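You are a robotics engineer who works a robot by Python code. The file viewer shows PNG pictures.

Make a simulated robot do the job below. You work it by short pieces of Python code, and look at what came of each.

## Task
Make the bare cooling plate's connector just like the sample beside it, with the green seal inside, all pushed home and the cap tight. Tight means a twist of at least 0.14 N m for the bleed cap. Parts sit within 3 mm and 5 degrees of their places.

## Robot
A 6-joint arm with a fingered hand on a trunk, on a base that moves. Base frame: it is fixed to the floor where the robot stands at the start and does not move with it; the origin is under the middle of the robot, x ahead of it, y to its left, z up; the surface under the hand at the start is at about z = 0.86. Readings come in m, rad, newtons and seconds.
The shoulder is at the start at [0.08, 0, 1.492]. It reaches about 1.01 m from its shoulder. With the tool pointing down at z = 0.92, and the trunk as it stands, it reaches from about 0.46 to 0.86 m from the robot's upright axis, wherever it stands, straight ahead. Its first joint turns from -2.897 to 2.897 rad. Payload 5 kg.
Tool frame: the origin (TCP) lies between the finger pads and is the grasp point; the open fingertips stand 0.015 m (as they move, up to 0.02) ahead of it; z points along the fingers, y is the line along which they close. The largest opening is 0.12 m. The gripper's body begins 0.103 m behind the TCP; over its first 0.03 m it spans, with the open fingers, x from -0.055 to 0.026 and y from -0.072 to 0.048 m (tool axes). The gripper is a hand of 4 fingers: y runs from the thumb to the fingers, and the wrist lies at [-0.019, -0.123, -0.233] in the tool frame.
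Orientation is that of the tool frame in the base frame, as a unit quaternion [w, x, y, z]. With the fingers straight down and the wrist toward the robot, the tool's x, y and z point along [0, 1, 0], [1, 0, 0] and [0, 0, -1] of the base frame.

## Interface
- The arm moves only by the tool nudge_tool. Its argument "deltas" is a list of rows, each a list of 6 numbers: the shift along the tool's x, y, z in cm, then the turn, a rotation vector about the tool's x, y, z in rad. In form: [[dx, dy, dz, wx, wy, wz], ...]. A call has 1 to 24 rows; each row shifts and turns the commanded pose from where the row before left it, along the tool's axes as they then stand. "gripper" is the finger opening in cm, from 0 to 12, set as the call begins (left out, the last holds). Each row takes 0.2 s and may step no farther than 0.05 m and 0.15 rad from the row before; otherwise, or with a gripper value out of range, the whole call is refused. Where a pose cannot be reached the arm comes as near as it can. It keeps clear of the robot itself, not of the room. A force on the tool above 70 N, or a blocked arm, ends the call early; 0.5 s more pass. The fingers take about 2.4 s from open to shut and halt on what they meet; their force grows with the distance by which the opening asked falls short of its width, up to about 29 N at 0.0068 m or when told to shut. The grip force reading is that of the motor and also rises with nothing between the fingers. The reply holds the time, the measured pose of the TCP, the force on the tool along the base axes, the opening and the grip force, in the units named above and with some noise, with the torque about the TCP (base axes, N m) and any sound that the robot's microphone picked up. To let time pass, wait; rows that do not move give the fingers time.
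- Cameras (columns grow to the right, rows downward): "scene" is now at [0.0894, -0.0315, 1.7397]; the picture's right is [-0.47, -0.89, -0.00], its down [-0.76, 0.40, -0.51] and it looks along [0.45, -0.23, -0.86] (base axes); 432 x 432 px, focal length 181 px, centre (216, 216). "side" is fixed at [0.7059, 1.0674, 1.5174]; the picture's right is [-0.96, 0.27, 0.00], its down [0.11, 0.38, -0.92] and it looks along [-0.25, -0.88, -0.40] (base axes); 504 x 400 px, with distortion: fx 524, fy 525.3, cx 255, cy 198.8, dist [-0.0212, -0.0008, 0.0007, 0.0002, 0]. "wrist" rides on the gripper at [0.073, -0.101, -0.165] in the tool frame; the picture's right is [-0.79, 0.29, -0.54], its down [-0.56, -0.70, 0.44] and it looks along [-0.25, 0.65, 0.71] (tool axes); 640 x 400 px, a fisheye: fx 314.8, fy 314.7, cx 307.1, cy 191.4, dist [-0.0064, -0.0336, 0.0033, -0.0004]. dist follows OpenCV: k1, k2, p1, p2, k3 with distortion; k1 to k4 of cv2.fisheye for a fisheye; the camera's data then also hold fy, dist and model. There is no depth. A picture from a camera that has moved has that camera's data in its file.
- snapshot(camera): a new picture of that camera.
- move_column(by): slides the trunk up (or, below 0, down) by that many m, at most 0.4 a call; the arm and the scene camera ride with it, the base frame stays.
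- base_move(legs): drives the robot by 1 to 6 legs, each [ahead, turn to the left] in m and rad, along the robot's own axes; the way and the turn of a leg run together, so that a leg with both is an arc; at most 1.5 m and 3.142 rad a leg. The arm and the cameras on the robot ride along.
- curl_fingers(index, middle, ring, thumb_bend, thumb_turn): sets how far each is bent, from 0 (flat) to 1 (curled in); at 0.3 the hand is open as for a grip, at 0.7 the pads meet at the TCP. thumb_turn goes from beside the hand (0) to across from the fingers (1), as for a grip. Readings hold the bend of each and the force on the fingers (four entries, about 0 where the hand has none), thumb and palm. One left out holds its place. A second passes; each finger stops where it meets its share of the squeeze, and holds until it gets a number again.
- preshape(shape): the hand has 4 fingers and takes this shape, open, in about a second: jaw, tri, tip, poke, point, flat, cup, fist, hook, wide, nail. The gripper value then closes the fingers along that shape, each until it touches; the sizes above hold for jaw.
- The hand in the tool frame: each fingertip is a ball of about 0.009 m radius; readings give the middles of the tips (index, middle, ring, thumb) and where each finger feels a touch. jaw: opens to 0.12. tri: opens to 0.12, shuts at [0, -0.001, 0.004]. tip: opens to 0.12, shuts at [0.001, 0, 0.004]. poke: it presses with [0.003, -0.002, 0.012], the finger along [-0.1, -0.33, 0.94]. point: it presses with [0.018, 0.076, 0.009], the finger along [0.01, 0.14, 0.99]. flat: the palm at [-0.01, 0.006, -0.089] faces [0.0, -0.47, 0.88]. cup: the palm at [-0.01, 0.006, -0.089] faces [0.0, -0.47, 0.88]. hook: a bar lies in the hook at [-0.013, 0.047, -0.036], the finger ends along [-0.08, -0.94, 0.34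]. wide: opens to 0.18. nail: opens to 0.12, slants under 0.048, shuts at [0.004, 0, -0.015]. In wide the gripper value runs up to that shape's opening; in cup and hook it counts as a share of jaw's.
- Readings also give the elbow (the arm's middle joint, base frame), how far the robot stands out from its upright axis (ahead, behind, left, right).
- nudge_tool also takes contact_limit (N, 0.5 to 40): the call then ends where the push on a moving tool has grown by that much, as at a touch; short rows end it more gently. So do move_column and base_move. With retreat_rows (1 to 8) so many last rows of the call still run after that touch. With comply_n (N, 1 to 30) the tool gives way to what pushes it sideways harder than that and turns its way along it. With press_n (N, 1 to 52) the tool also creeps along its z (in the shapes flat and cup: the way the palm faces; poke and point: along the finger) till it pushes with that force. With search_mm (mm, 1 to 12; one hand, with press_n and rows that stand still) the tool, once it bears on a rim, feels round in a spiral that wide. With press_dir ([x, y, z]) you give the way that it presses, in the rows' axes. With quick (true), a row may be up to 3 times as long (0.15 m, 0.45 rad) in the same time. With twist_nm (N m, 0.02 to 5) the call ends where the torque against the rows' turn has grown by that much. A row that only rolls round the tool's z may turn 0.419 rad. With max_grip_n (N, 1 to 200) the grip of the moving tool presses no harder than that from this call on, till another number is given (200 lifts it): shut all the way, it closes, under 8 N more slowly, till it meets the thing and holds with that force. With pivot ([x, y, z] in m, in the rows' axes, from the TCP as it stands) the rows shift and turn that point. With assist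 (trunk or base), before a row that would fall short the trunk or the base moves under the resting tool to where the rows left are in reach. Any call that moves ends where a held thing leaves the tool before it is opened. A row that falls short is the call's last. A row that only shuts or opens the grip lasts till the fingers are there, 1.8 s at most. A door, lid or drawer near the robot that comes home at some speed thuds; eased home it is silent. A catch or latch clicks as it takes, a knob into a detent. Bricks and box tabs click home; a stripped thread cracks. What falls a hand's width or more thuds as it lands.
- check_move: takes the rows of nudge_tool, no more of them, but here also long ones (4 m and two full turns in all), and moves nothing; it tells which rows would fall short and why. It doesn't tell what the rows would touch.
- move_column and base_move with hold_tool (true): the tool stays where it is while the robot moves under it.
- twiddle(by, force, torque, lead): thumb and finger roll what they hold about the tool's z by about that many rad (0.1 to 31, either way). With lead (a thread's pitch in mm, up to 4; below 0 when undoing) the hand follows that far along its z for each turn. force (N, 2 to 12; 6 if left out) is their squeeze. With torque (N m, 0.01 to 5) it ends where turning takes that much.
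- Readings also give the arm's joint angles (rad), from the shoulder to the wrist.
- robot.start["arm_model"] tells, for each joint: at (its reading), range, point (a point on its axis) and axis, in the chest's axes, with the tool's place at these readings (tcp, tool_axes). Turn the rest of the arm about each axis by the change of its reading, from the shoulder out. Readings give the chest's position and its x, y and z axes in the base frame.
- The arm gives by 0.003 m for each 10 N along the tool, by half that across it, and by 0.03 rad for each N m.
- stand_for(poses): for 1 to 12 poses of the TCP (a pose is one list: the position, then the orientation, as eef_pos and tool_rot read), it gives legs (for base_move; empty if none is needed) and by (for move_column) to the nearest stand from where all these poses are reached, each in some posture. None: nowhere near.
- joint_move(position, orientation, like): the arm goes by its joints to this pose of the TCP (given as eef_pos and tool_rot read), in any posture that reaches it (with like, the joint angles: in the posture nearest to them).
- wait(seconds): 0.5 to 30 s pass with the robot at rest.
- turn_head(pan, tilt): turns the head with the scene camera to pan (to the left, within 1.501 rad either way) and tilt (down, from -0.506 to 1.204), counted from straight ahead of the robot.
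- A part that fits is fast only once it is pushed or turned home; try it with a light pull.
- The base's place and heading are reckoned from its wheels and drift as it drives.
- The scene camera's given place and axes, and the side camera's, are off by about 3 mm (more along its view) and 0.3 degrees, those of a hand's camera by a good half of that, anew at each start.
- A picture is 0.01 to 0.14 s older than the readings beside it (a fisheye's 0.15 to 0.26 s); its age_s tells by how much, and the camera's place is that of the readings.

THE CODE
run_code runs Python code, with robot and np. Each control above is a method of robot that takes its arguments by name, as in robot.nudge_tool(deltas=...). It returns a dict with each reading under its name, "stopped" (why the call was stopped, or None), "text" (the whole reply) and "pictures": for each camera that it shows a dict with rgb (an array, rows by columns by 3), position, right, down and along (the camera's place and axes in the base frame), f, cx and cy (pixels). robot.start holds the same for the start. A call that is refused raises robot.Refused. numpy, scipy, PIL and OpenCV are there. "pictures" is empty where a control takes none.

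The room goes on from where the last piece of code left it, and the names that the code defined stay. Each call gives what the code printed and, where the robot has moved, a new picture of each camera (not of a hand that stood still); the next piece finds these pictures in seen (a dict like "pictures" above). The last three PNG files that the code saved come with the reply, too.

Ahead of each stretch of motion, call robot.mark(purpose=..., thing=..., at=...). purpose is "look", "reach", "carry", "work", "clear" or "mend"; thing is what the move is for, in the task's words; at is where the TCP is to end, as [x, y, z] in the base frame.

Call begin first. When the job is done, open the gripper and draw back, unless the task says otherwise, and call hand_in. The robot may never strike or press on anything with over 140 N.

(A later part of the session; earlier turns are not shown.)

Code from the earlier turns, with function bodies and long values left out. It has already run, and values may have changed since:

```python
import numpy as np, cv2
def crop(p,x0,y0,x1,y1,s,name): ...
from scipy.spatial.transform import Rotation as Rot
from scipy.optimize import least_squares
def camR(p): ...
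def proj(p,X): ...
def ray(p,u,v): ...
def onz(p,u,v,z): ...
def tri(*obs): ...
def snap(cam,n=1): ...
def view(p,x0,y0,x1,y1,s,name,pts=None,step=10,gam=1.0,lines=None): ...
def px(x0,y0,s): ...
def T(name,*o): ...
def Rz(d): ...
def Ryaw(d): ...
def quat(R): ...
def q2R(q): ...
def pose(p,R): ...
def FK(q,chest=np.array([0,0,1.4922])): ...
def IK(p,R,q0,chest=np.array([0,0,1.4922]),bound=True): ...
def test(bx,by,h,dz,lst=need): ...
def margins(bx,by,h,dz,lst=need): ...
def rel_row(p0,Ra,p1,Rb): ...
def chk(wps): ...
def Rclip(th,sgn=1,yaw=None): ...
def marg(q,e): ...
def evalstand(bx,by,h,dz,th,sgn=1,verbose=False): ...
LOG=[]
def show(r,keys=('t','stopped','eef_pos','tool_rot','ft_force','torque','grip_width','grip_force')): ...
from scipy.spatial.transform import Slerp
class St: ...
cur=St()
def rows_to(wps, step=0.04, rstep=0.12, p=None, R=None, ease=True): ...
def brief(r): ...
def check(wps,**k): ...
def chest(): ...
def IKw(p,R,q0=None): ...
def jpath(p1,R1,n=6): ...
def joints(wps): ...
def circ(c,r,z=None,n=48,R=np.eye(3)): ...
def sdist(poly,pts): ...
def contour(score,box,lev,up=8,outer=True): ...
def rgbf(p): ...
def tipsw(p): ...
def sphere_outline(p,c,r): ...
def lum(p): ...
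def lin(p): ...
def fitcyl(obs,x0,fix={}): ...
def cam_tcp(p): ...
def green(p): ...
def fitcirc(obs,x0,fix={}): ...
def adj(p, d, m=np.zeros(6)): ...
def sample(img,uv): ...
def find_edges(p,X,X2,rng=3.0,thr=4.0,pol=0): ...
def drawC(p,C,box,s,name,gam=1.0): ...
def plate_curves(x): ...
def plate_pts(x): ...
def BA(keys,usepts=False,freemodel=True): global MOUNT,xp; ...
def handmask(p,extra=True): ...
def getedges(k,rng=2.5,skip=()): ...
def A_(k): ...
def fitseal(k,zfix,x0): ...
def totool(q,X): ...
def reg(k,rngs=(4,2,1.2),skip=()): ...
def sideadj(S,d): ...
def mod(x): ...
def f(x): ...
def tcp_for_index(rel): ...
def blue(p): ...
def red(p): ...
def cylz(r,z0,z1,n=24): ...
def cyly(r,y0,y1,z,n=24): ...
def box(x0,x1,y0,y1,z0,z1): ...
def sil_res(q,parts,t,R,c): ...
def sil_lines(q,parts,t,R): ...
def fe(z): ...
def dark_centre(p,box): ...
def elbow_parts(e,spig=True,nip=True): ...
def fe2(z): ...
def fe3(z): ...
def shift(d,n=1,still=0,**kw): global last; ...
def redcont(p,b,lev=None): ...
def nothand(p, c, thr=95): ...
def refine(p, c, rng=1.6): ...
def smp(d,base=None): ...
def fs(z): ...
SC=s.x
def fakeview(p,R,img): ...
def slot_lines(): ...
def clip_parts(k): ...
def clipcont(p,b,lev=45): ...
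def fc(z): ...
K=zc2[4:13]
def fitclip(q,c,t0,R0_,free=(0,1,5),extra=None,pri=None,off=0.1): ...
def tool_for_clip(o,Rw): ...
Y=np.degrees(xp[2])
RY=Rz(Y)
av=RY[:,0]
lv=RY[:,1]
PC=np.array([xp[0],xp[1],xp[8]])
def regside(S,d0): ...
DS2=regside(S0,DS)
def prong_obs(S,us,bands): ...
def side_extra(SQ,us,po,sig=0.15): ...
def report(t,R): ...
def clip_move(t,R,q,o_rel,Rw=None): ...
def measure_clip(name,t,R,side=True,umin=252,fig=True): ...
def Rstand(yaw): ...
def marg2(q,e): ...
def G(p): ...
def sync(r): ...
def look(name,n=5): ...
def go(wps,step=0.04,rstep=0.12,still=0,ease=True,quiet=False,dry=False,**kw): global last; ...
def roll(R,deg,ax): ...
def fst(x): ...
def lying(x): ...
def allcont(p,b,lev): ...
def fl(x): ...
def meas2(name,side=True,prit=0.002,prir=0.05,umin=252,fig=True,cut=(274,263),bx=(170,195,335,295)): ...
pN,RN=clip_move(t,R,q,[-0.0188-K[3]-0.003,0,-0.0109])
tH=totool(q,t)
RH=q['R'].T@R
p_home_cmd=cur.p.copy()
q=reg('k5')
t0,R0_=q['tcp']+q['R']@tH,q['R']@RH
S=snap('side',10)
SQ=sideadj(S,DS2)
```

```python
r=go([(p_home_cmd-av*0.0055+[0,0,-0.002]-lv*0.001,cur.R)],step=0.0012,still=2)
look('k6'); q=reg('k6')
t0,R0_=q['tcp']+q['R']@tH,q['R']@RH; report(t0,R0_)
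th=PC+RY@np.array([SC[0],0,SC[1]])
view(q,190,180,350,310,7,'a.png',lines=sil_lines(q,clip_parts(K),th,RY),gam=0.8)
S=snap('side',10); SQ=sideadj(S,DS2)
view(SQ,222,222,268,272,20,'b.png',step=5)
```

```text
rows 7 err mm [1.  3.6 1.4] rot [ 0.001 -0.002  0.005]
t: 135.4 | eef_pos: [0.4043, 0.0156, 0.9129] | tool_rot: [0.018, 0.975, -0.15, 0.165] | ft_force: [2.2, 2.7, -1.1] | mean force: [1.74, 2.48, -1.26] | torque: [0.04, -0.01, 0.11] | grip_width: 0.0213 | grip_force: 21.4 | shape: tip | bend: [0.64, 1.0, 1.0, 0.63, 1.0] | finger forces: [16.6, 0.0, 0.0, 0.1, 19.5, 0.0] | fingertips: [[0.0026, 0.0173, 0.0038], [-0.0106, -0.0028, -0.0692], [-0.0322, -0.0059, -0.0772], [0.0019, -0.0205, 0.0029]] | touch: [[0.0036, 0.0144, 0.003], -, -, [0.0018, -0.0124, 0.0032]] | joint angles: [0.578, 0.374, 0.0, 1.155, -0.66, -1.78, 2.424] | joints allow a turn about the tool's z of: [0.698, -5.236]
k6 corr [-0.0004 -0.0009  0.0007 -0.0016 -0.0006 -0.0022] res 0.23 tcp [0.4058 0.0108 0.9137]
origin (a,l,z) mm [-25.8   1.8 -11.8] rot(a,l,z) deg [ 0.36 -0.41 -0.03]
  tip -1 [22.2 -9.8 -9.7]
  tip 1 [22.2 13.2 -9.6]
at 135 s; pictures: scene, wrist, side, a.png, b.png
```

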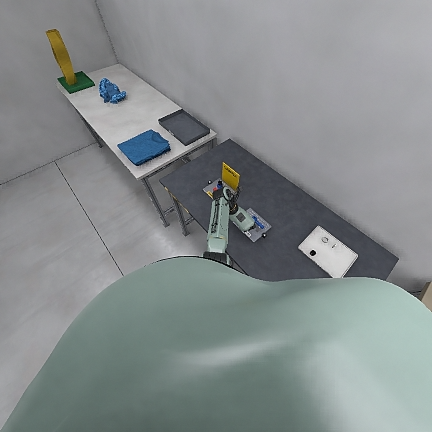

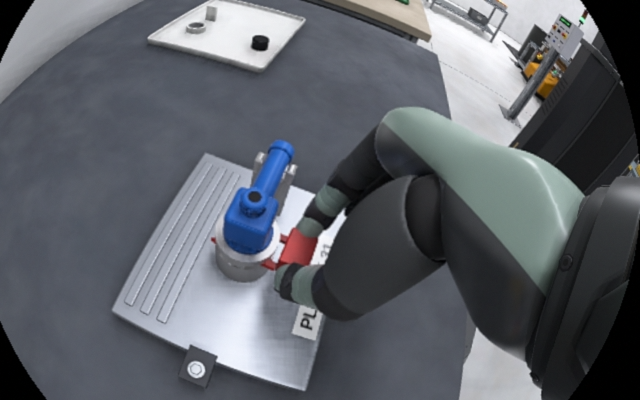

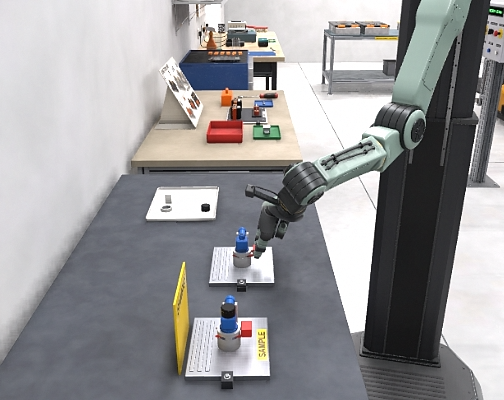

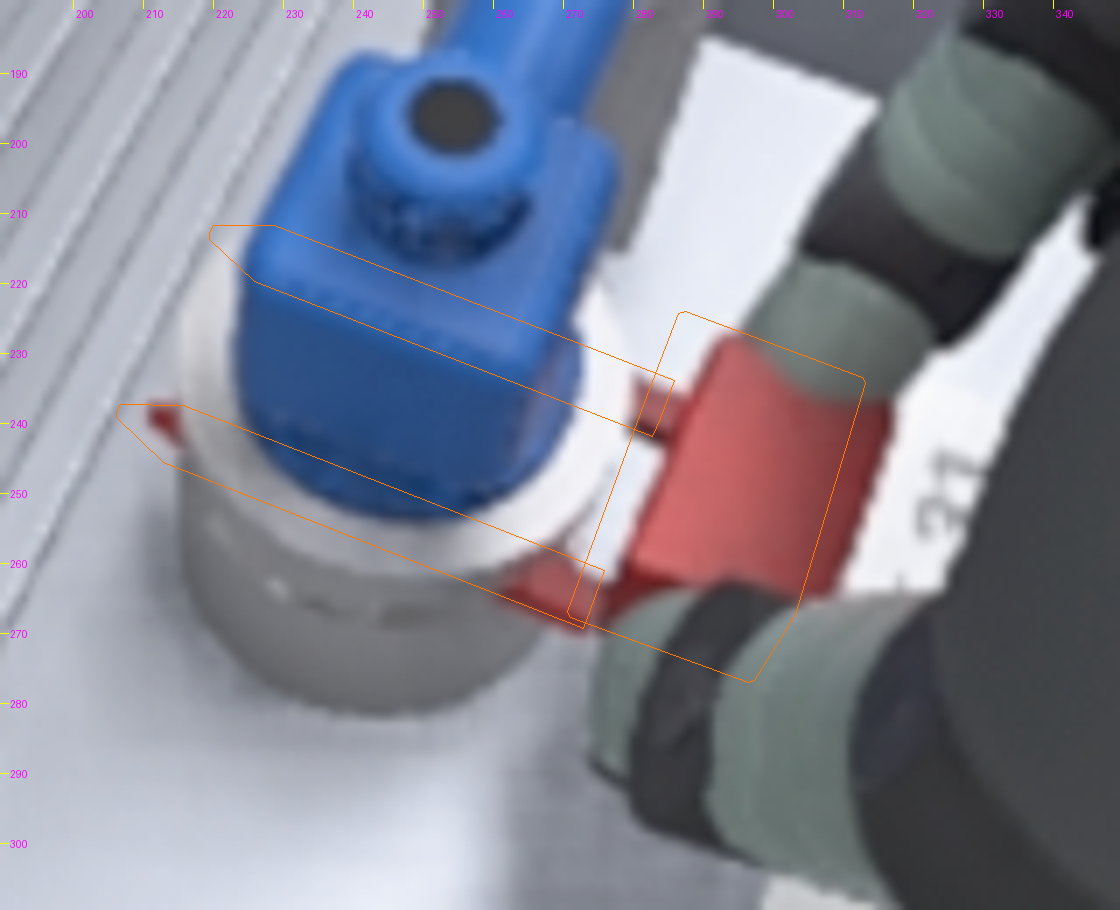

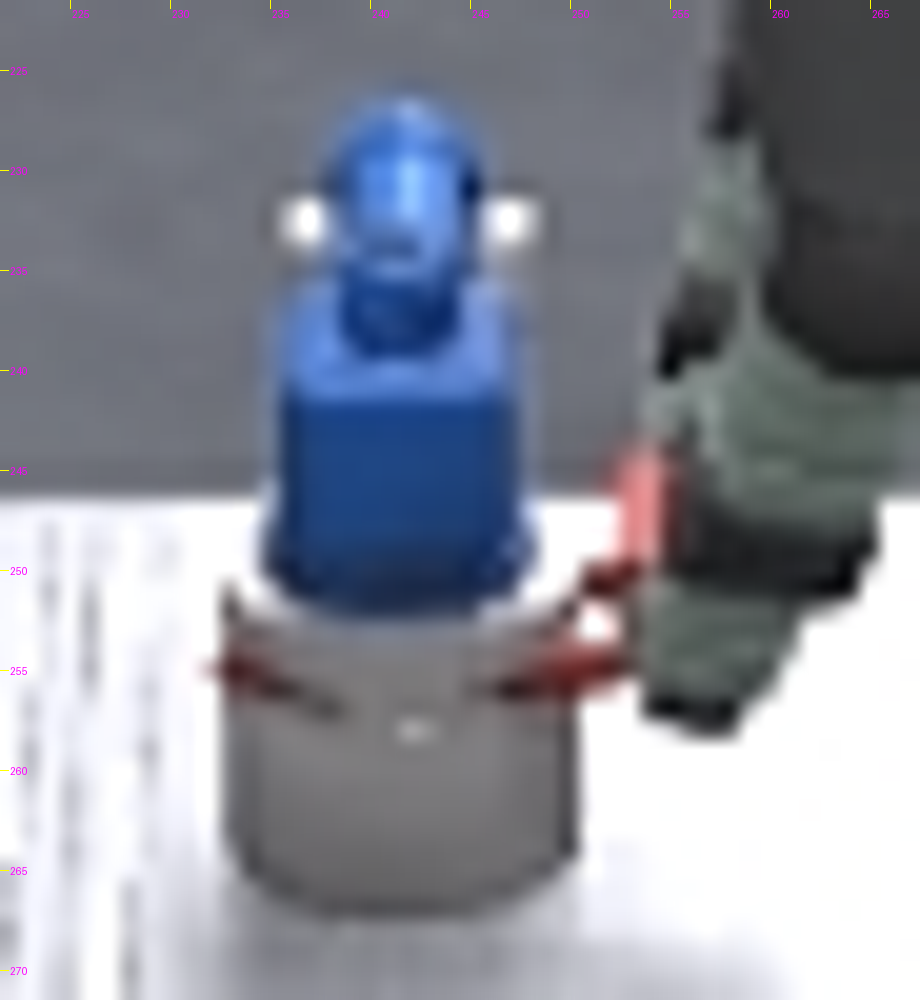

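```python
print('cmd - seen',cur.p-q['tcp'])
off=np.array([-0.0003,0.0003,-0.001])
print('k2 offset',pN-A_('k2')['tcp'])
off=pN-A_('k2')['tcp']
Rp=Rclip(26,-1,Y)
tipI=np.array([0.0025,0.0295,0.005])
def idx_at(alz,R): return (PC+RY@(np.array(alz)/1000.)-R@tipI+off,R)
print('index now (open)',RY.T@(cur.p-off+cur.R@tipI-PC)*1000)
sl=Slerp([0,1],Rot.from_matrix(np.array([cur.R,Rp])))
wps=[idx_at([-58,-27,-2],sl(0.3).as_matrix()),idx_at([-63,-17,-3],sl(0.6).as_matrix()),idx_at([-62,-4,-4],Rp),idx_at([-59,0,-4],Rp)]
rows=[[0.]*6]*2+rows_to(wps,0.008,0.05)+[[0.]*6]
print(len(rows),robot.check_move(deltas=rows)['text']); joints(wps)
```

```text
cmd - seen [-0.0016 -0.002  -0.0022]
k2 offset [ 0.0008 -0.     -0.0011]
index now (open) [-39.7606 -30.1614  -2.682 ]
11 every row is in reach
fingertips at the last pose, as now bent (base frame): [[0.39, 0.031, 0.908], [0.352, 0.062, 0.968], [0.33, 0.07, 0.966], [0.399, 0.067, 0.909]]
[0.387 0.017 0.912] [-108.4  -20.3   -6. ] [ 0.55  0.32  1.23 -0.68 -1.79  2.45] 0.0
[0.384 0.028 0.911] [-107.8  -22.3   -6.6] [ 0.51  0.31  1.22 -0.7  -1.78  2.49] 0.0
[0.388 0.04  0.909] [-107.   -25.    -7.4] [ 0.48  0.32  1.19 -0.73 -1.75  2.54] 0.0
[0.392 0.043 0.909] [-107.   -25.    -7.4] [ 0.48  0.33  1.16 -0.73 -1.75  2.55] 0.0
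at 135 s; pictures: scene, wrist, side
```

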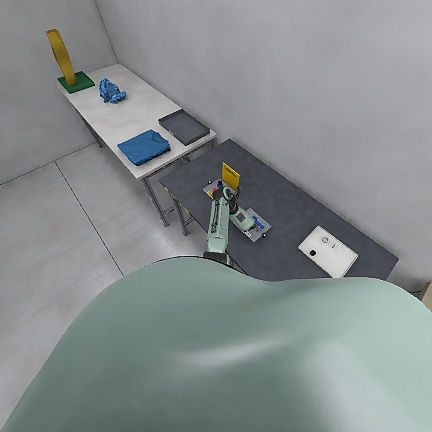

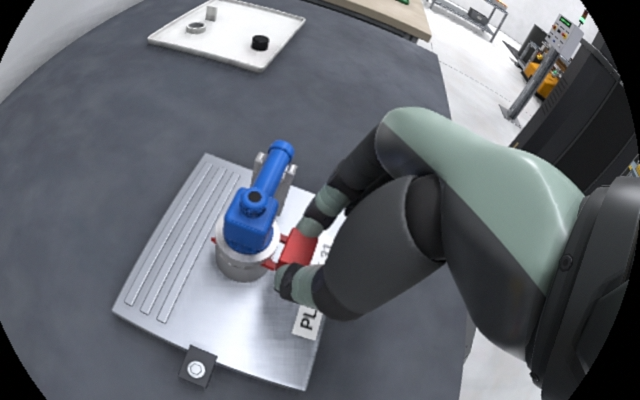

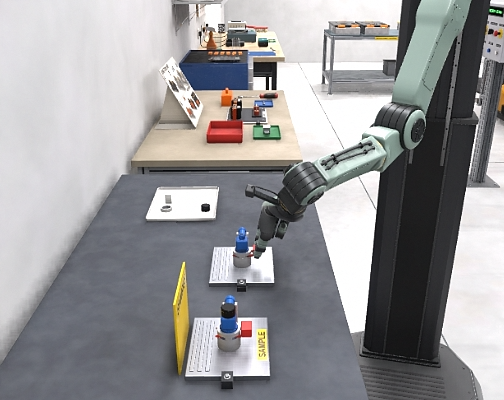

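```python
robot.mark(purpose='reach',thing='red clip',at=[float(x) for x in wps[-1][0]])
r=robot.nudge_tool(deltas=[[0.]*6]*2,gripper=4.2); last=r; LOG.append(r); brief(r)
assert r['grip_force']<2 and r['fingertips'][0][1]>0.026
r=go(wps,step=0.008,rstep=0.05,still=1)
look('k7'); q=reg('k7')
ci=q['tcp']+q['R']@(np.array(r['fingertips'][0])+[0.002,-0.0005,0]); print('index',RY.T@(ci-PC)*1000)
view(q,190,160,380,310,6,'a.png',lines=sil_lines(q,clip_parts(K),th,RY),pts=[ci],gam=0.8)
S=snap('side',10); SQ=sideadj(S,DS2)
view(SQ,222,222,282,272,16,'b.png',step=5,pts=[ci])
```

```text
t: 137.3 | eef_pos: [0.403, 0.0157, 0.9128] | tool_rot: [0.019, 0.975, -0.152, 0.164] | ft_force: [-0.7, -0.6, 0.3] | mean force: [0.39, 0.57, -0.15] | torque: [-0.01, 0.01, 0.03] | grip_width: 0.0426 | grip_force: 0.2 | shape: tip | bend: [0.56, 0.93, 0.95, 0.56, 1.0] | finger forces: [0.1, 0.1, 0.1, 0.0, 0.0, 0.0] | fingertips: [[0.0009, 0.0294, 0.0049], [-0.0109, -0.0047, -0.0548], [-0.0335, -0.0083, -0.0657], [-0.0001, -0.0316, 0.0041]] | joint angles: [0.579, 0.374, 0.0, 1.155, -0.66, -1.784, 2.426] | joints allow a turn about the tool's z of: [0.698, -5.236]
rows 9 err mm [0.8 2.7 0.1] rot [ 0.001 -0.    -0.001]
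t: 139.3 | eef_pos: [0.3916, 0.0492, 0.9094] | tool_rot: [0.029, 0.966, -0.128, 0.223] | ft_force: [0.4, -0.2, -0.5] | torque: [-0.01, 0.01, -0.02] | grip_width: 0.0426 | grip_force: 0.0 | shape: tip | bend: [0.55, 0.93, 0.95, 0.56, 1.0] | finger forces: [0.1, 0.0, 0.0, 0.0, 0.0, 0.1] | fingertips: [[0.0005, 0.0302, 0.0045], [-0.0118, -0.0055, -0.0563], [-0.0335, -0.0083, -0.0657], [-0.0001, -0.0316, 0.0041]] | joint angles: [0.468, 0.34, 0.0, 1.154, -0.731, -1.749, 2.552] | joints allow a turn about the tool's z of: [0.524, -1.92]
k7 corr [-0.0026 -0.0025 -0.0006 -0.0014  0.0021 -0.002 ] res 0.43 tcp [0.3915 0.0435 0.9102]
index [-58.8753   0.0305  -3.7562]
at 139 s; pictures: scene, wrist, side, a.png, b.png
```

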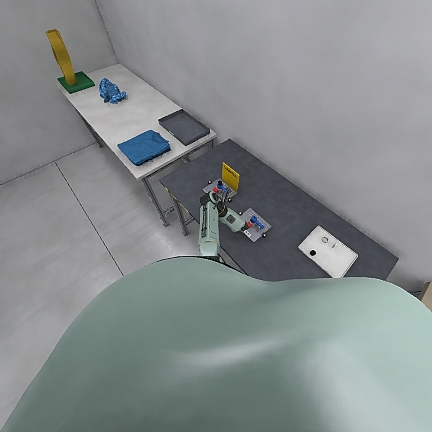

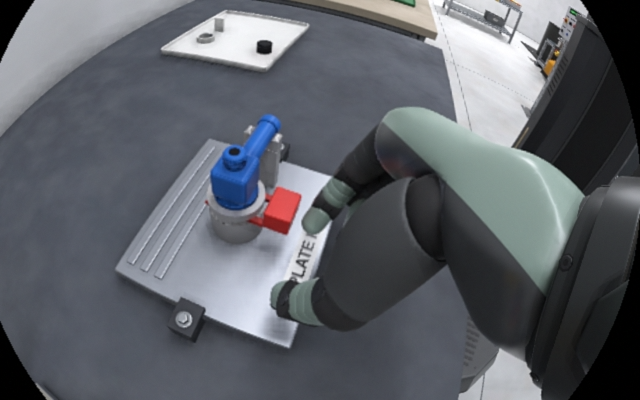

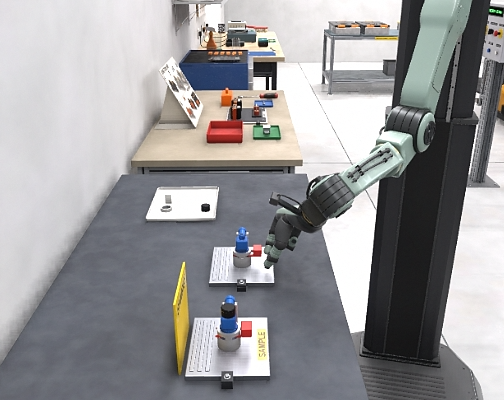

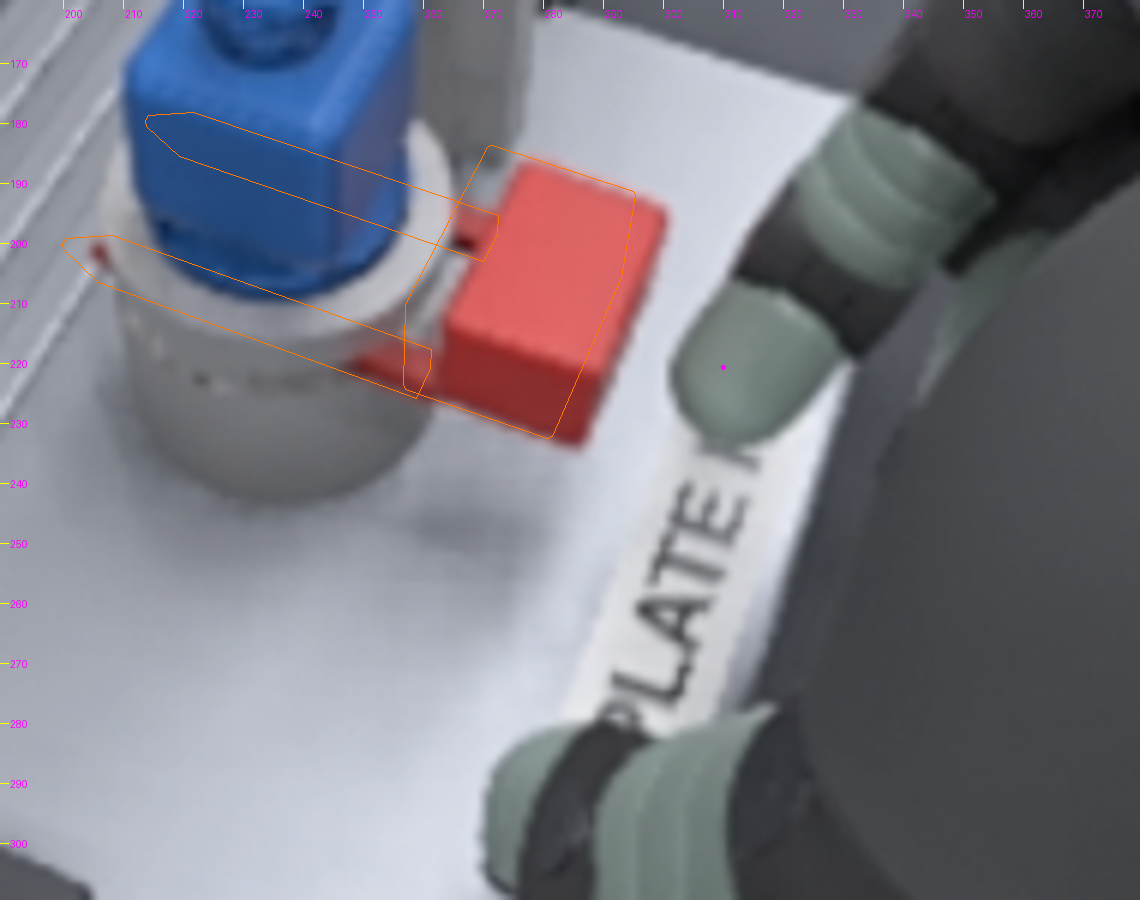

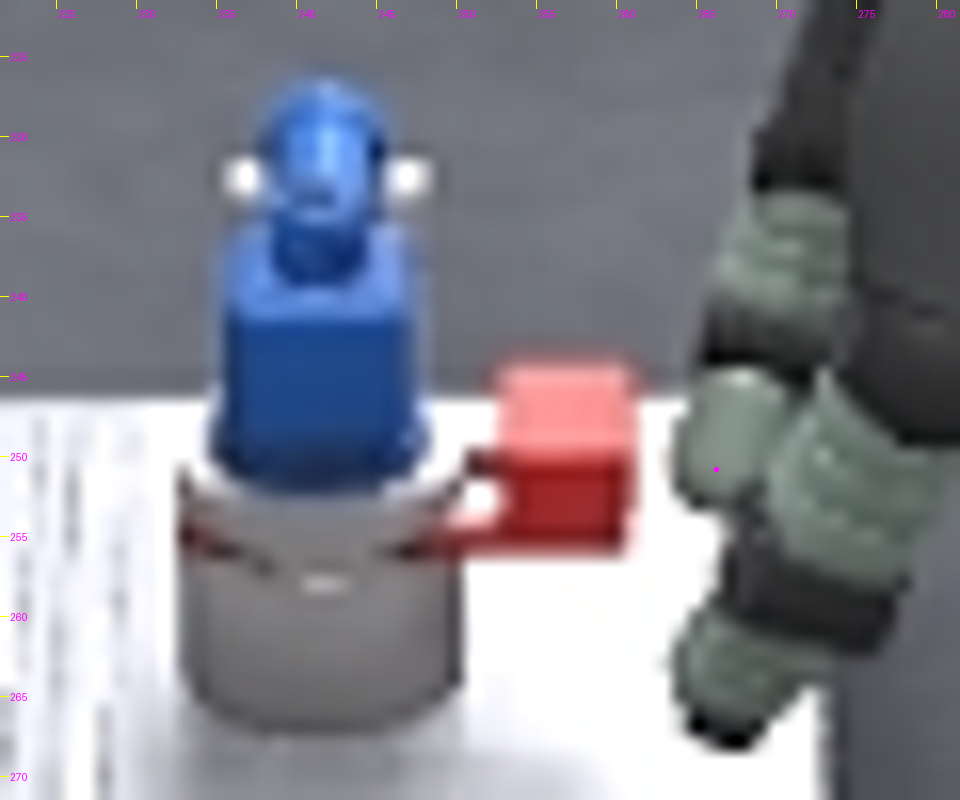

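```python
p_push0=cur.p.copy()
robot.mark(purpose='work',thing='red clip',at=[float(x) for x in p_push0+av*0.011])
r=go([(p_push0+av*0.021-lv*0.001,cur.R)],step=0.0022,still=2)
print('F a,l,z',RY.T@np.array(r['mean force']))
look('k8'); q=reg('k8')
ci=q['tcp']+q['R']@(np.array(r['fingertips'][0])+[0.002,-0.0005,0]); print('index',RY.T@(ci-PC)*1000)
view(q,190,160,380,310,6,'a.png',lines=sil_lines(q,clip_parts(K),th,RY),pts=[ci],gam=0.8)
S=snap('side',10); SQ=sideadj(S,DS2)
view(SQ,222,222,282,272,16,'b.png',step=5,pts=[ci])
```

```text
rows 13 err mm [-8.9  5.2  1.9] rot [ 0.003  0.013 -0.019]
t: 142.3 | eef_pos: [0.4019, 0.0453, 0.9112] | tool_rot: [0.031, 0.966, -0.137, 0.216] | ft_force: [-18.7, 6.6, -0.1] | mean force: [-18.28, 6.37, -1.09] | torque: [0.1, 0.19, -0.57] | grip_width: 0.0387 | grip_force: 0.0 | shape: tip | bend: [0.55, 0.93, 0.95, 0.56, 1.0] | finger forces: [19.2, 0.0, 0.0, 0.0, 0.0, 0.0] | fingertips: [[0.0005, 0.0302, 0.0045], [-0.0114, -0.004, -0.0558], [-0.0335, -0.0083, -0.0657], [-0.0001, -0.0316, 0.0041]] | touch: [[0.0044, 0.0325, 0.0131], -, -, -] | joint angles: [0.496, 0.379, 0.0, 1.1, -0.723, -1.738, 2.548] | joints allow a turn about the tool's z of: [0.524, -1.92]
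F a,l,z [-19.3154   1.2847  -1.09  ]
k8 corr [ 0.0007 -0.0019 -0.0015 -0.0006  0.0006 -0.0024] res 0.28 tcp [0.4035 0.0387 0.9109]
index [-46.584   -1.5225  -2.9655]
at 142 s; pictures: scene, wrist, side, a.png, b.png
```

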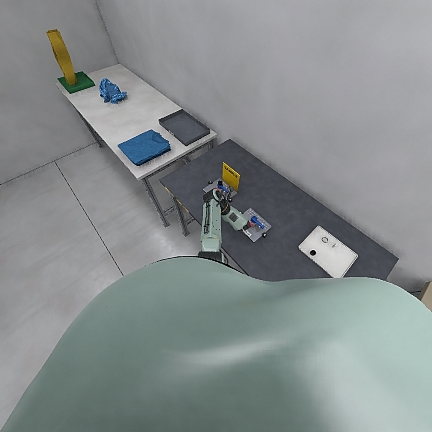

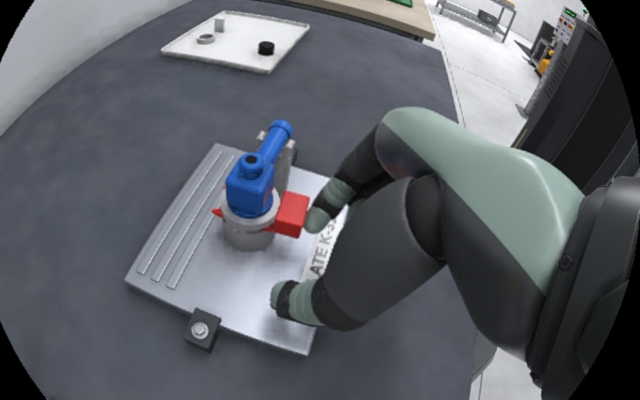

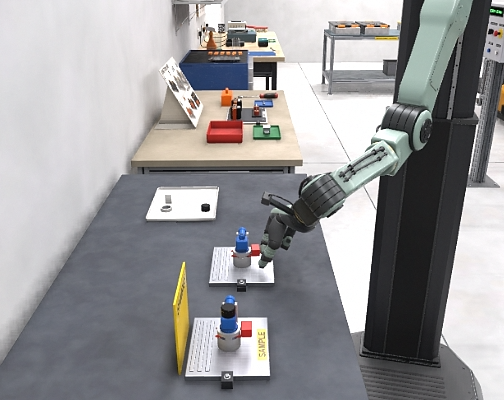

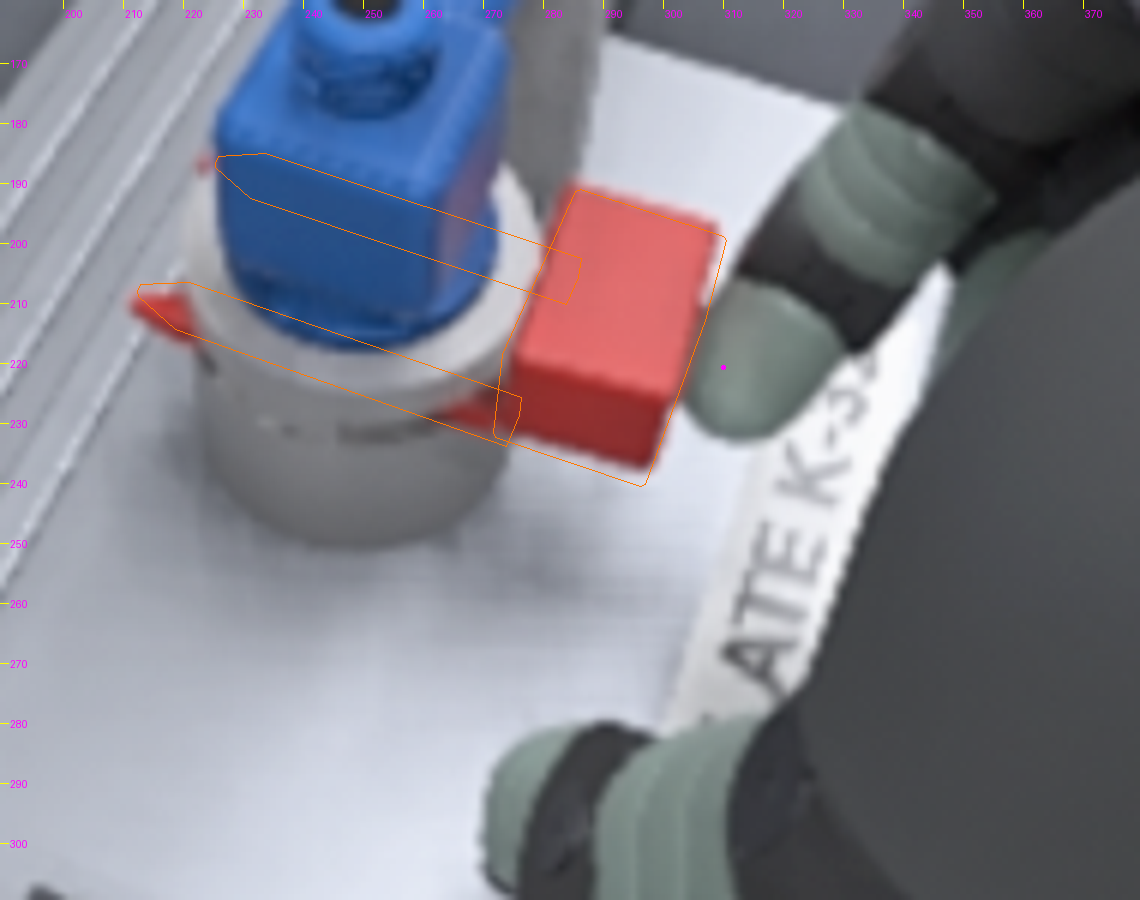

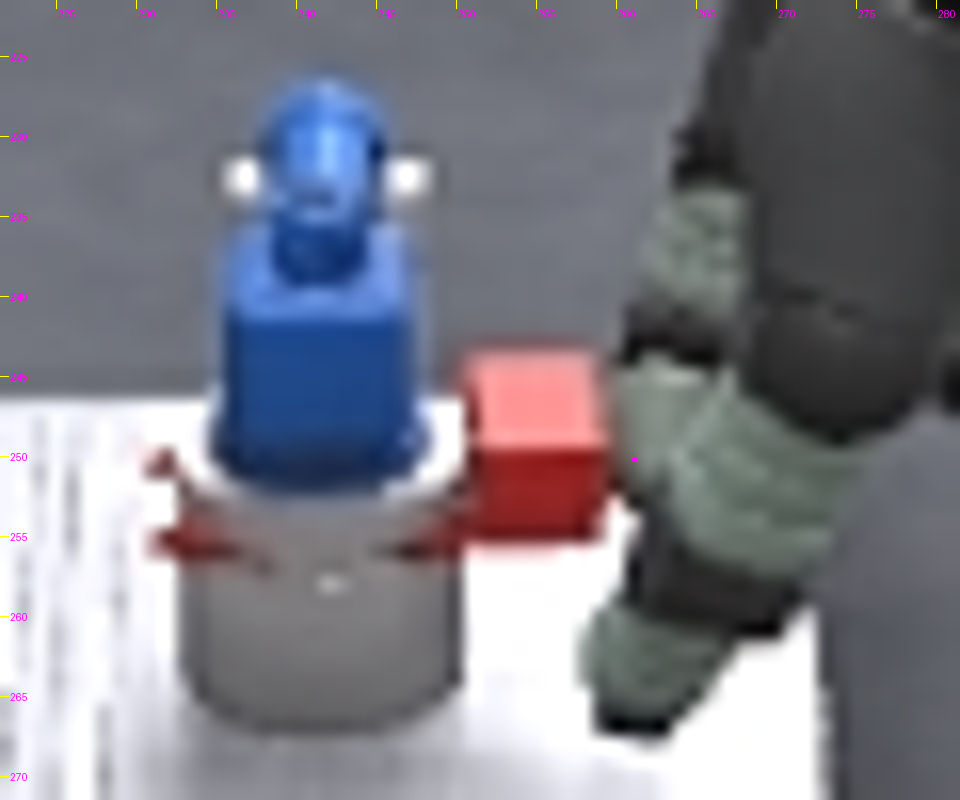

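```python
def clip_in_port(q,t0=None,R0_=None,show=True,box_=None):
    t0=th if t0 is None else t0; R0_=RY if R0_ is None else R0_
    P=clip_parts(K)
    U=proj(q,t0+np.vstack(P)@R0_.T); x0,y0=(U.min(0)-12).astype(int); x1,y1=(U.max(0)+12).astype(int)
    up=8
    s=cv2.resize(red(q)[y0:y1,x0:x1].astype(np.float32),None,fx=up,fy=up,interpolation=cv2.INTER_CUBIC)
    cs,_=cv2.findContours((s>45).astype(np.uint8),cv2.RETR_EXTERNAL,cv2.CHAIN_APPROX_NONE)
    c=np.concatenate([((c[:,0,:]+.5)/up-.5+[x0,y0])[::4] for c in cs if cv2.contourArea(c)>300])
    # drop points that border on the port (occlusion edges)
    ang=np.linspace(0,2*np.pi,60); ring=np.r_[[PC+[0.0222*np.cos(a),0.0222*np.sin(a),z] for a in ang for z in (0,-0.009)]]
    hull=cv2.convexHull(proj(q,ring).astype(np.float32))
    d=np.array([cv2.pointPolygonTest(hull,(float(u),float(v)),True) for u,v in c])
    c=c[d<-1.5]
    return c,(x0,y0,x1,y1)
c,bb=clip_in_port(q)
t,R,s=fitclip(q,c,th,RY,free=range(6),pri=lambda t,R,x:np.r_[x[:2]/0.003,x[2]/0.0007,x[3]/0.02,x[4]/0.03,x[5]/0.1]); report(t,R); print(s.cost,len(c))
view(q,*bb,9,'a.png',lines=sil_lines(q,clip_parts(K),t,R),gam=0.8)
tc=q['tcp']+q['R']@(np.array(r['touch'][0])+[0.002,-0.0005,0]); print('touch in clip',R.T@(tc-t)*1000,'in plate',RY.T@(tc-PC)*1000)
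F=np.array(r['mean force']); T=np.array(r['torque']); print('lever from torque',RY.T@(q['tcp']+np.cross(F,T)/F.dot(F)-PC)*1000)
```

```text
origin (a,l,z) mm [-22.8   0.5  -9.1] rot(a,l,z) deg [2.87 2.3  1.83]
  tip -1 [25.5 -9.4 -9.8]
  tip 1 [24.8 13.5 -8.6]
31.919617253403562 246
touch in clip [-16.7394  -4.012   -0.4198] in plate [-39.433   -3.9968  -9.0648]
lever from torque [-51.5316  -1.1508 -11.0713]
at 142 s; pictures: a.png
```

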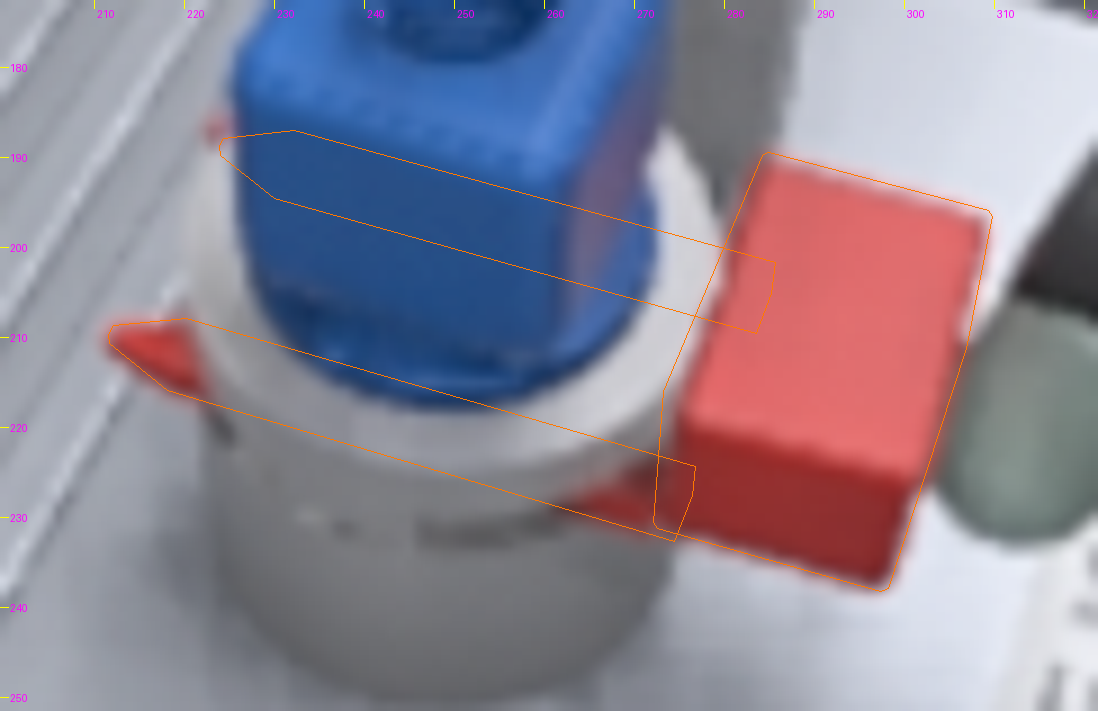

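```python
r=go([(p_push0+av*0.0265+lv*0.001+[0,0,-0.001],cur.R)],step=0.0015,still=3)
print('F a,l,z',RY.T@np.array(r['mean force']))
look('k9'); q=reg('k9')
c,bb=clip_in_port(q)
t,R,s=fitclip(q,c,th,RY,free=range(6),pri=lambda t,R,x:np.r_[x[:2]/0.003,x[2]/0.0007,x[3]/0.02,x[4]/0.03,x[5]/0.1]); report(t,R); print(s.cost,len(c))
view(q,bb[0],bb[1]-10,bb[2]+20,bb[3]+5,8,'a.png',lines=sil_lines(q,clip_parts(K),t,R),gam=0.8)
S=snap('side',10); SQ=sideadj(S,DS2)
view(SQ,222,222,282,272,16,'b.png',step=5)
```

```text
rows 8 err mm [-13.4   3.9   2.1] rot [-0.002  0.02  -0.031]
t: 144.0 | eef_pos: [0.4033, 0.0444, 0.9104] | tool_rot: [0.035, 0.966, -0.142, 0.213] | ft_force: [-29.5, 9.3, 2.6] | mean force: [-28.18, 8.79, 2.21] | torque: [0.05, 0.31, -1.0] | grip_width: 0.0403 | grip_force: 0.1 | shape: tip | bend: [0.54, 0.93, 0.95, 0.56, 1.0] | finger forces: [29.7, 0.0, 0.0, 0.0, 0.0, 0.1] | fingertips: [[-0.0004, 0.031, 0.0046], [-0.0114, -0.004, -0.0558], [-0.0335, -0.0083, -0.0657], [-0.0001, -0.0316, 0.0041]] | touch: [[0.003, 0.0323, 0.014], -, -, -] | joint angles: [0.499, 0.396, 0.0, 1.07, -0.717, -1.742, 2.557] | joints allow a turn about the tool's z of: [0.524, -1.92]
F a,l,z [-29.5026   0.9877   2.21  ]
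k9 corr [ 0.0005 -0.0028 -0.0003 -0.0005 -0.0006 -0.0032] res 0.33 tcp [0.4042 0.039  0.9111]
origin (a,l,z) mm [-22.9   0.7  -8.9] rot(a,l,z) deg [3.17 2.81 1.41]
  tip -1 [ 25.4  -9.7 -10. ]
  tip 1 [24.9 13.2 -8.8]
40.92421869653961 248
at 144 s; pictures: scene, wrist, side, a.png, b.png
```

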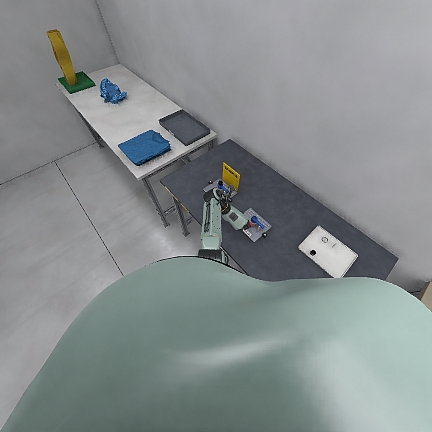

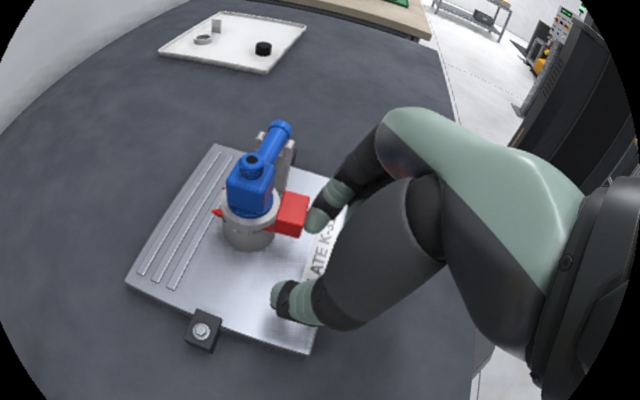

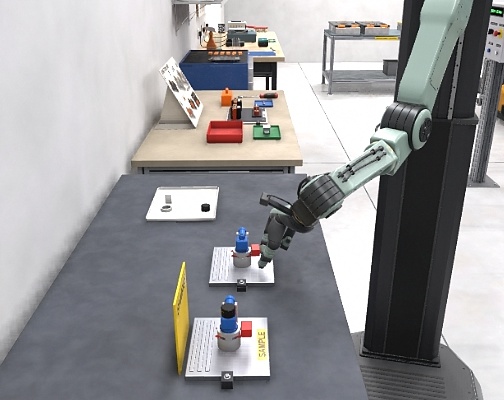

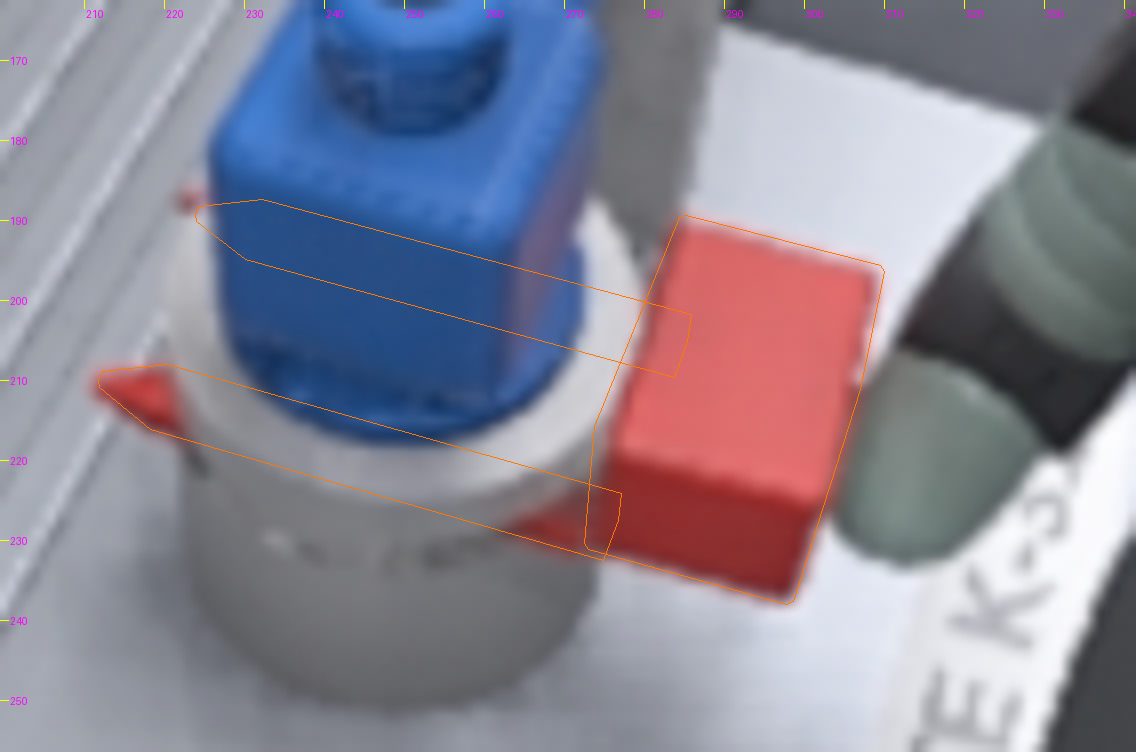

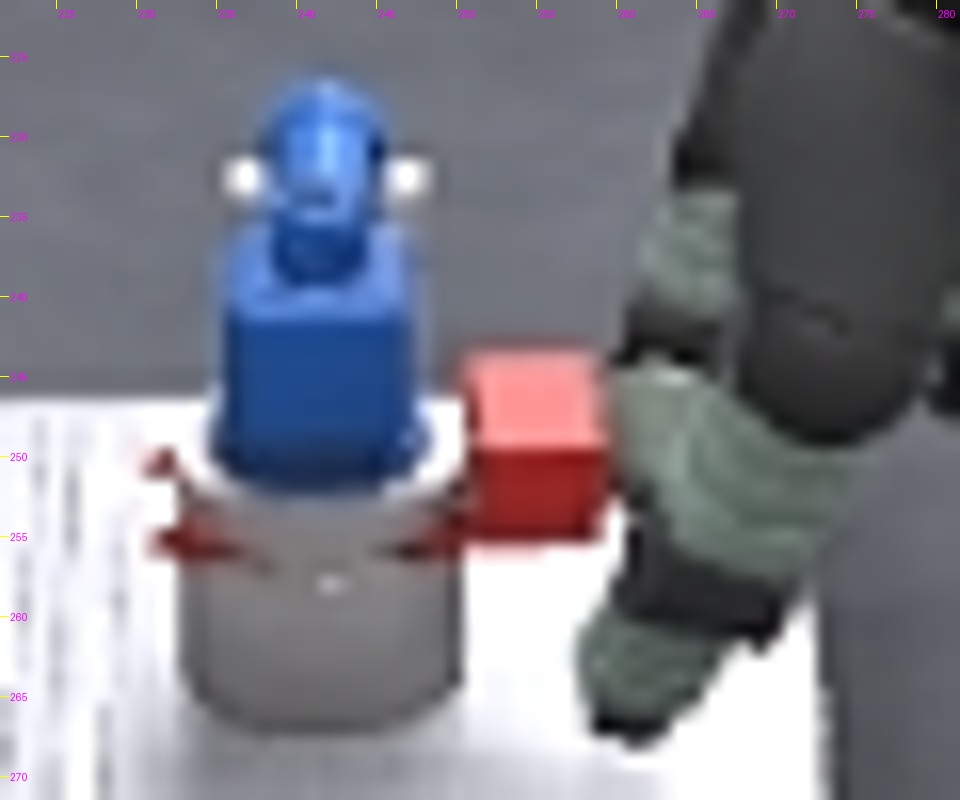

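```python
def clip_fit2(q,t0=None,R0_=None,name='a.png',lev=45):
    t0=th if t0 is None else t0; R0_=RY if R0_ is None else R0_
    P=clip_parts(K)
    U=proj(q,t0+np.vstack(P)@R0_.T); x0,y0=(U.min(0)-12).astype(int); x1,y1=(U.max(0)+12).astype(int); up=8
    s=cv2.resize(red(q)[y0:y1,x0:x1].astype(np.float32),None,fx=up,fy=up,interpolation=cv2.INTER_CUBIC)
    cs,_=cv2.findContours((s>lev).astype(np.uint8),cv2.RETR_EXTERNAL,cv2.CHAIN_APPROX_NONE)
    c0=np.concatenate([((c[:,0,:]+.5)/up-.5+[x0,y0])[::4] for c in cs if cv2.contourArea(c)>300])
    ang=np.linspace(0,2*np.pi,60); ring=np.r_[[PC+[0.0222*np.cos(a),0.0222*np.sin(a),z] for a in ang for z in (0,-0.009)]]
    hull=cv2.convexHull(proj(q,ring).astype(np.float32)); dist=lambda h,c:np.array([cv2.pointPolygonTest(h,(float(u),float(v)),True) for u,v in c])
    t,R=t0,R0_
    for it in range(3):
        hb=cv2.convexHull(proj(q,t+P[0]@R.T).astype(np.float32))
        hp=[cv2.convexHull(proj(q,t+p@R.T).astype(np.float32)) for p in P[1:]]
        keep=(dist(hull,c0)<-1.5)|((abs(dist(hb,c0))<3.5)&(np.max([dist(h,c0) for h in hp],0)<-1.5))
        c=c0[keep]
        def f(x):
            tt=th+RY@x[:3]; RR=RY@Rot.from_rotvec(x[3:6]).as_matrix()
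            o=(sil_res(q,P,tt,RR,c)+x[6])/0.3; o=0.5*np.sign(o)*np.sqrt(2*(np.sqrt(1+o**2)-1))
            return np.r_[o,x[:2]/0.002,x[2]/0.0004,x[3]/0.01,x[4]/0.02,x[5]/0.1,x[6]/0.3]
        s=least_squares(f,np.zeros(7),x_scale=[1e-3]*3+[.02]*3+[.3]); t=th+RY@s.x[:3]; R=RY@Rot.from_rotvec(s.x[3:6]).as_matrix()
    report(t,R); print('cost',round(s.cost,1),len(c),'edge off',round(s.x[6],2))
    view(q,x0,y0-5,x1+15,y1+5,8,name,lines=sil_lines(q,P,t,R),gam=0.8)
    return t,R
t,R=clip_fit2(A_('k9'),name='a.png')
t7,R7=clip_fit2(A_('k7'),th-av*0.005,name='b.png')
```

```text
origin (a,l,z) mm [-22.6  -1.  -10.6] rot(a,l,z) deg [0.93 0.7  2.94]
  tip -1 [ 25.9 -10.   -9.6]
  tip 1 [24.7 12.9 -9.2]
cost 50.8 275 edge off -0.1
origin (a,l,z) mm [-26.5  -0.2 -10.7] rot(a,l,z) deg [ 0.09 -2.06 -0.05]
  tip -1 [ 21.4 -11.8  -7.2]
  tip 1 [21.4 11.2 -7.2]
cost 22.9 266 edge off 0.11
at 144 s; pictures: a.png, b.png
```

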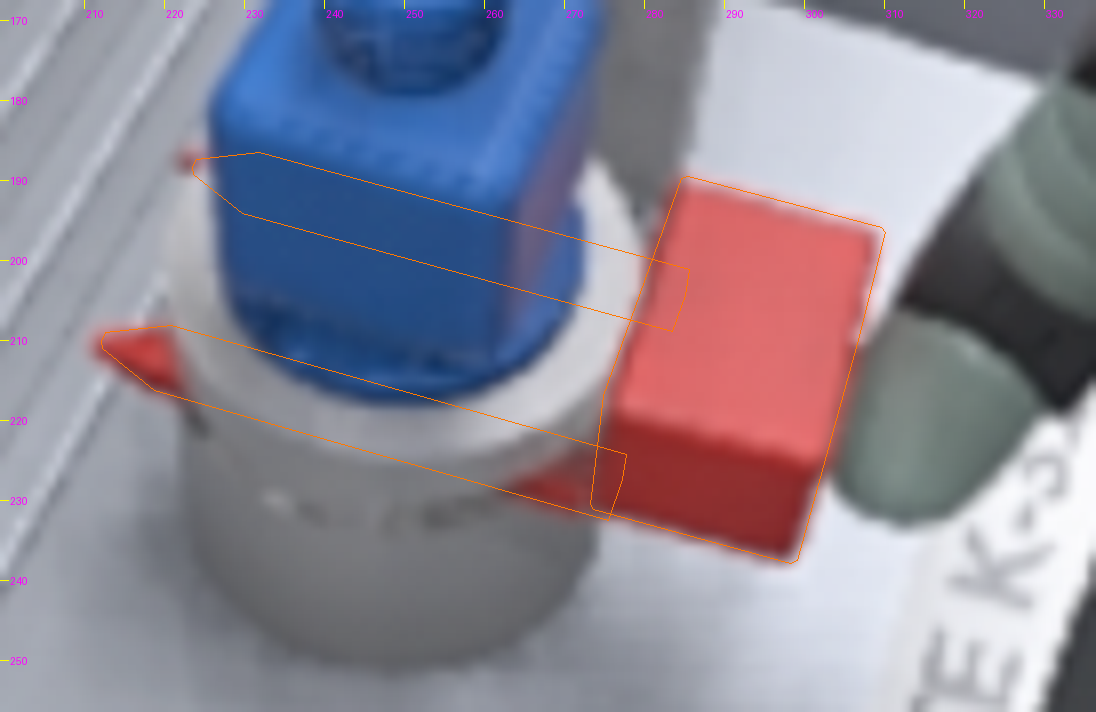

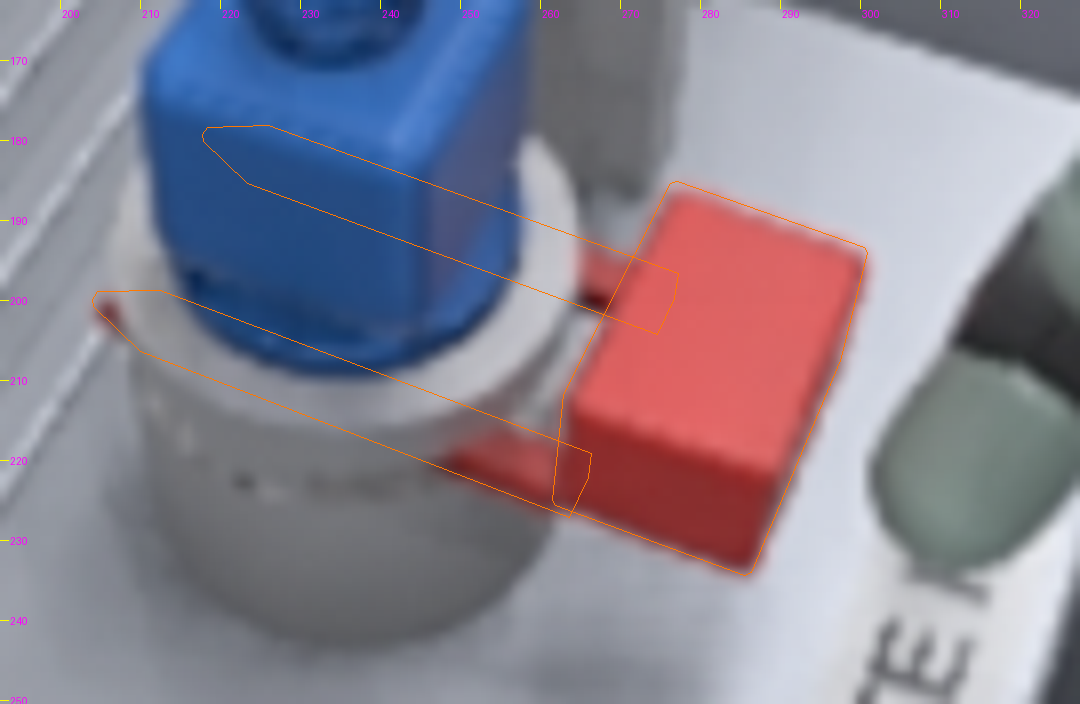

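```python
r=go([(p_push0+av*0.0255+lv*0.0055+[0,0,-0.0015],cur.R)],step=0.0012,still=2)
print('F a,l,z',RY.T@np.array(r['mean force']))
look('k10'); q=reg('k10')
t,R=clip_fit2(q)
```

```text
rows 7 err mm [-11.9   1.    1.8] rot [-0.008  0.019 -0.03 ]
t: 145.9 | eef_pos: [0.405, 0.0461, 0.9096] | tool_rot: [0.038, 0.966, -0.141, 0.214] | ft_force: [-26.9, 1.0, 2.2] | mean force: [-26.26, 2.42, 3.41] | torque: [-0.06, 0.25, -0.97] | grip_width: 0.0438 | grip_force: 0.1 | shape: tip | bend: [0.53, 0.93, 0.95, 0.56, 1.0] | finger forces: [25.8, 0.0, 0.1, 0.0, 0.0, 0.1] | fingertips: [[-0.0009, 0.0329, 0.0046], [-0.0114, -0.004, -0.0558], [-0.0335, -0.0083, -0.0657], [-0.0001, -0.0316, 0.0041]] | touch: [[0.0034, 0.0349, 0.0133], -, -, -] | joint angles: [0.492, 0.407, 0.0, 1.047, -0.721, -1.74, 2.569] | joints allow a turn about the tool's z of: [0.524, -1.92]
F a,l,z [-25.9593  -4.6433   3.41  ]
k10 corr [-0.     -0.0019  0.0009 -0.0018  0.0003 -0.0025] res 0.25 tcp [0.4055 0.0414 0.9104]
origin (a,l,z) mm [-22.7  -0.8 -10.7] rot(a,l,z) deg [0.77 0.46 2.63]
  tip -1 [ 25.8 -10.   -9.4]
  tip 1 [24.7 12.9 -9.1]
cost 44.5 269 edge off -0.07
at 146 s; pictures: scene, wrist, side, a.png
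```

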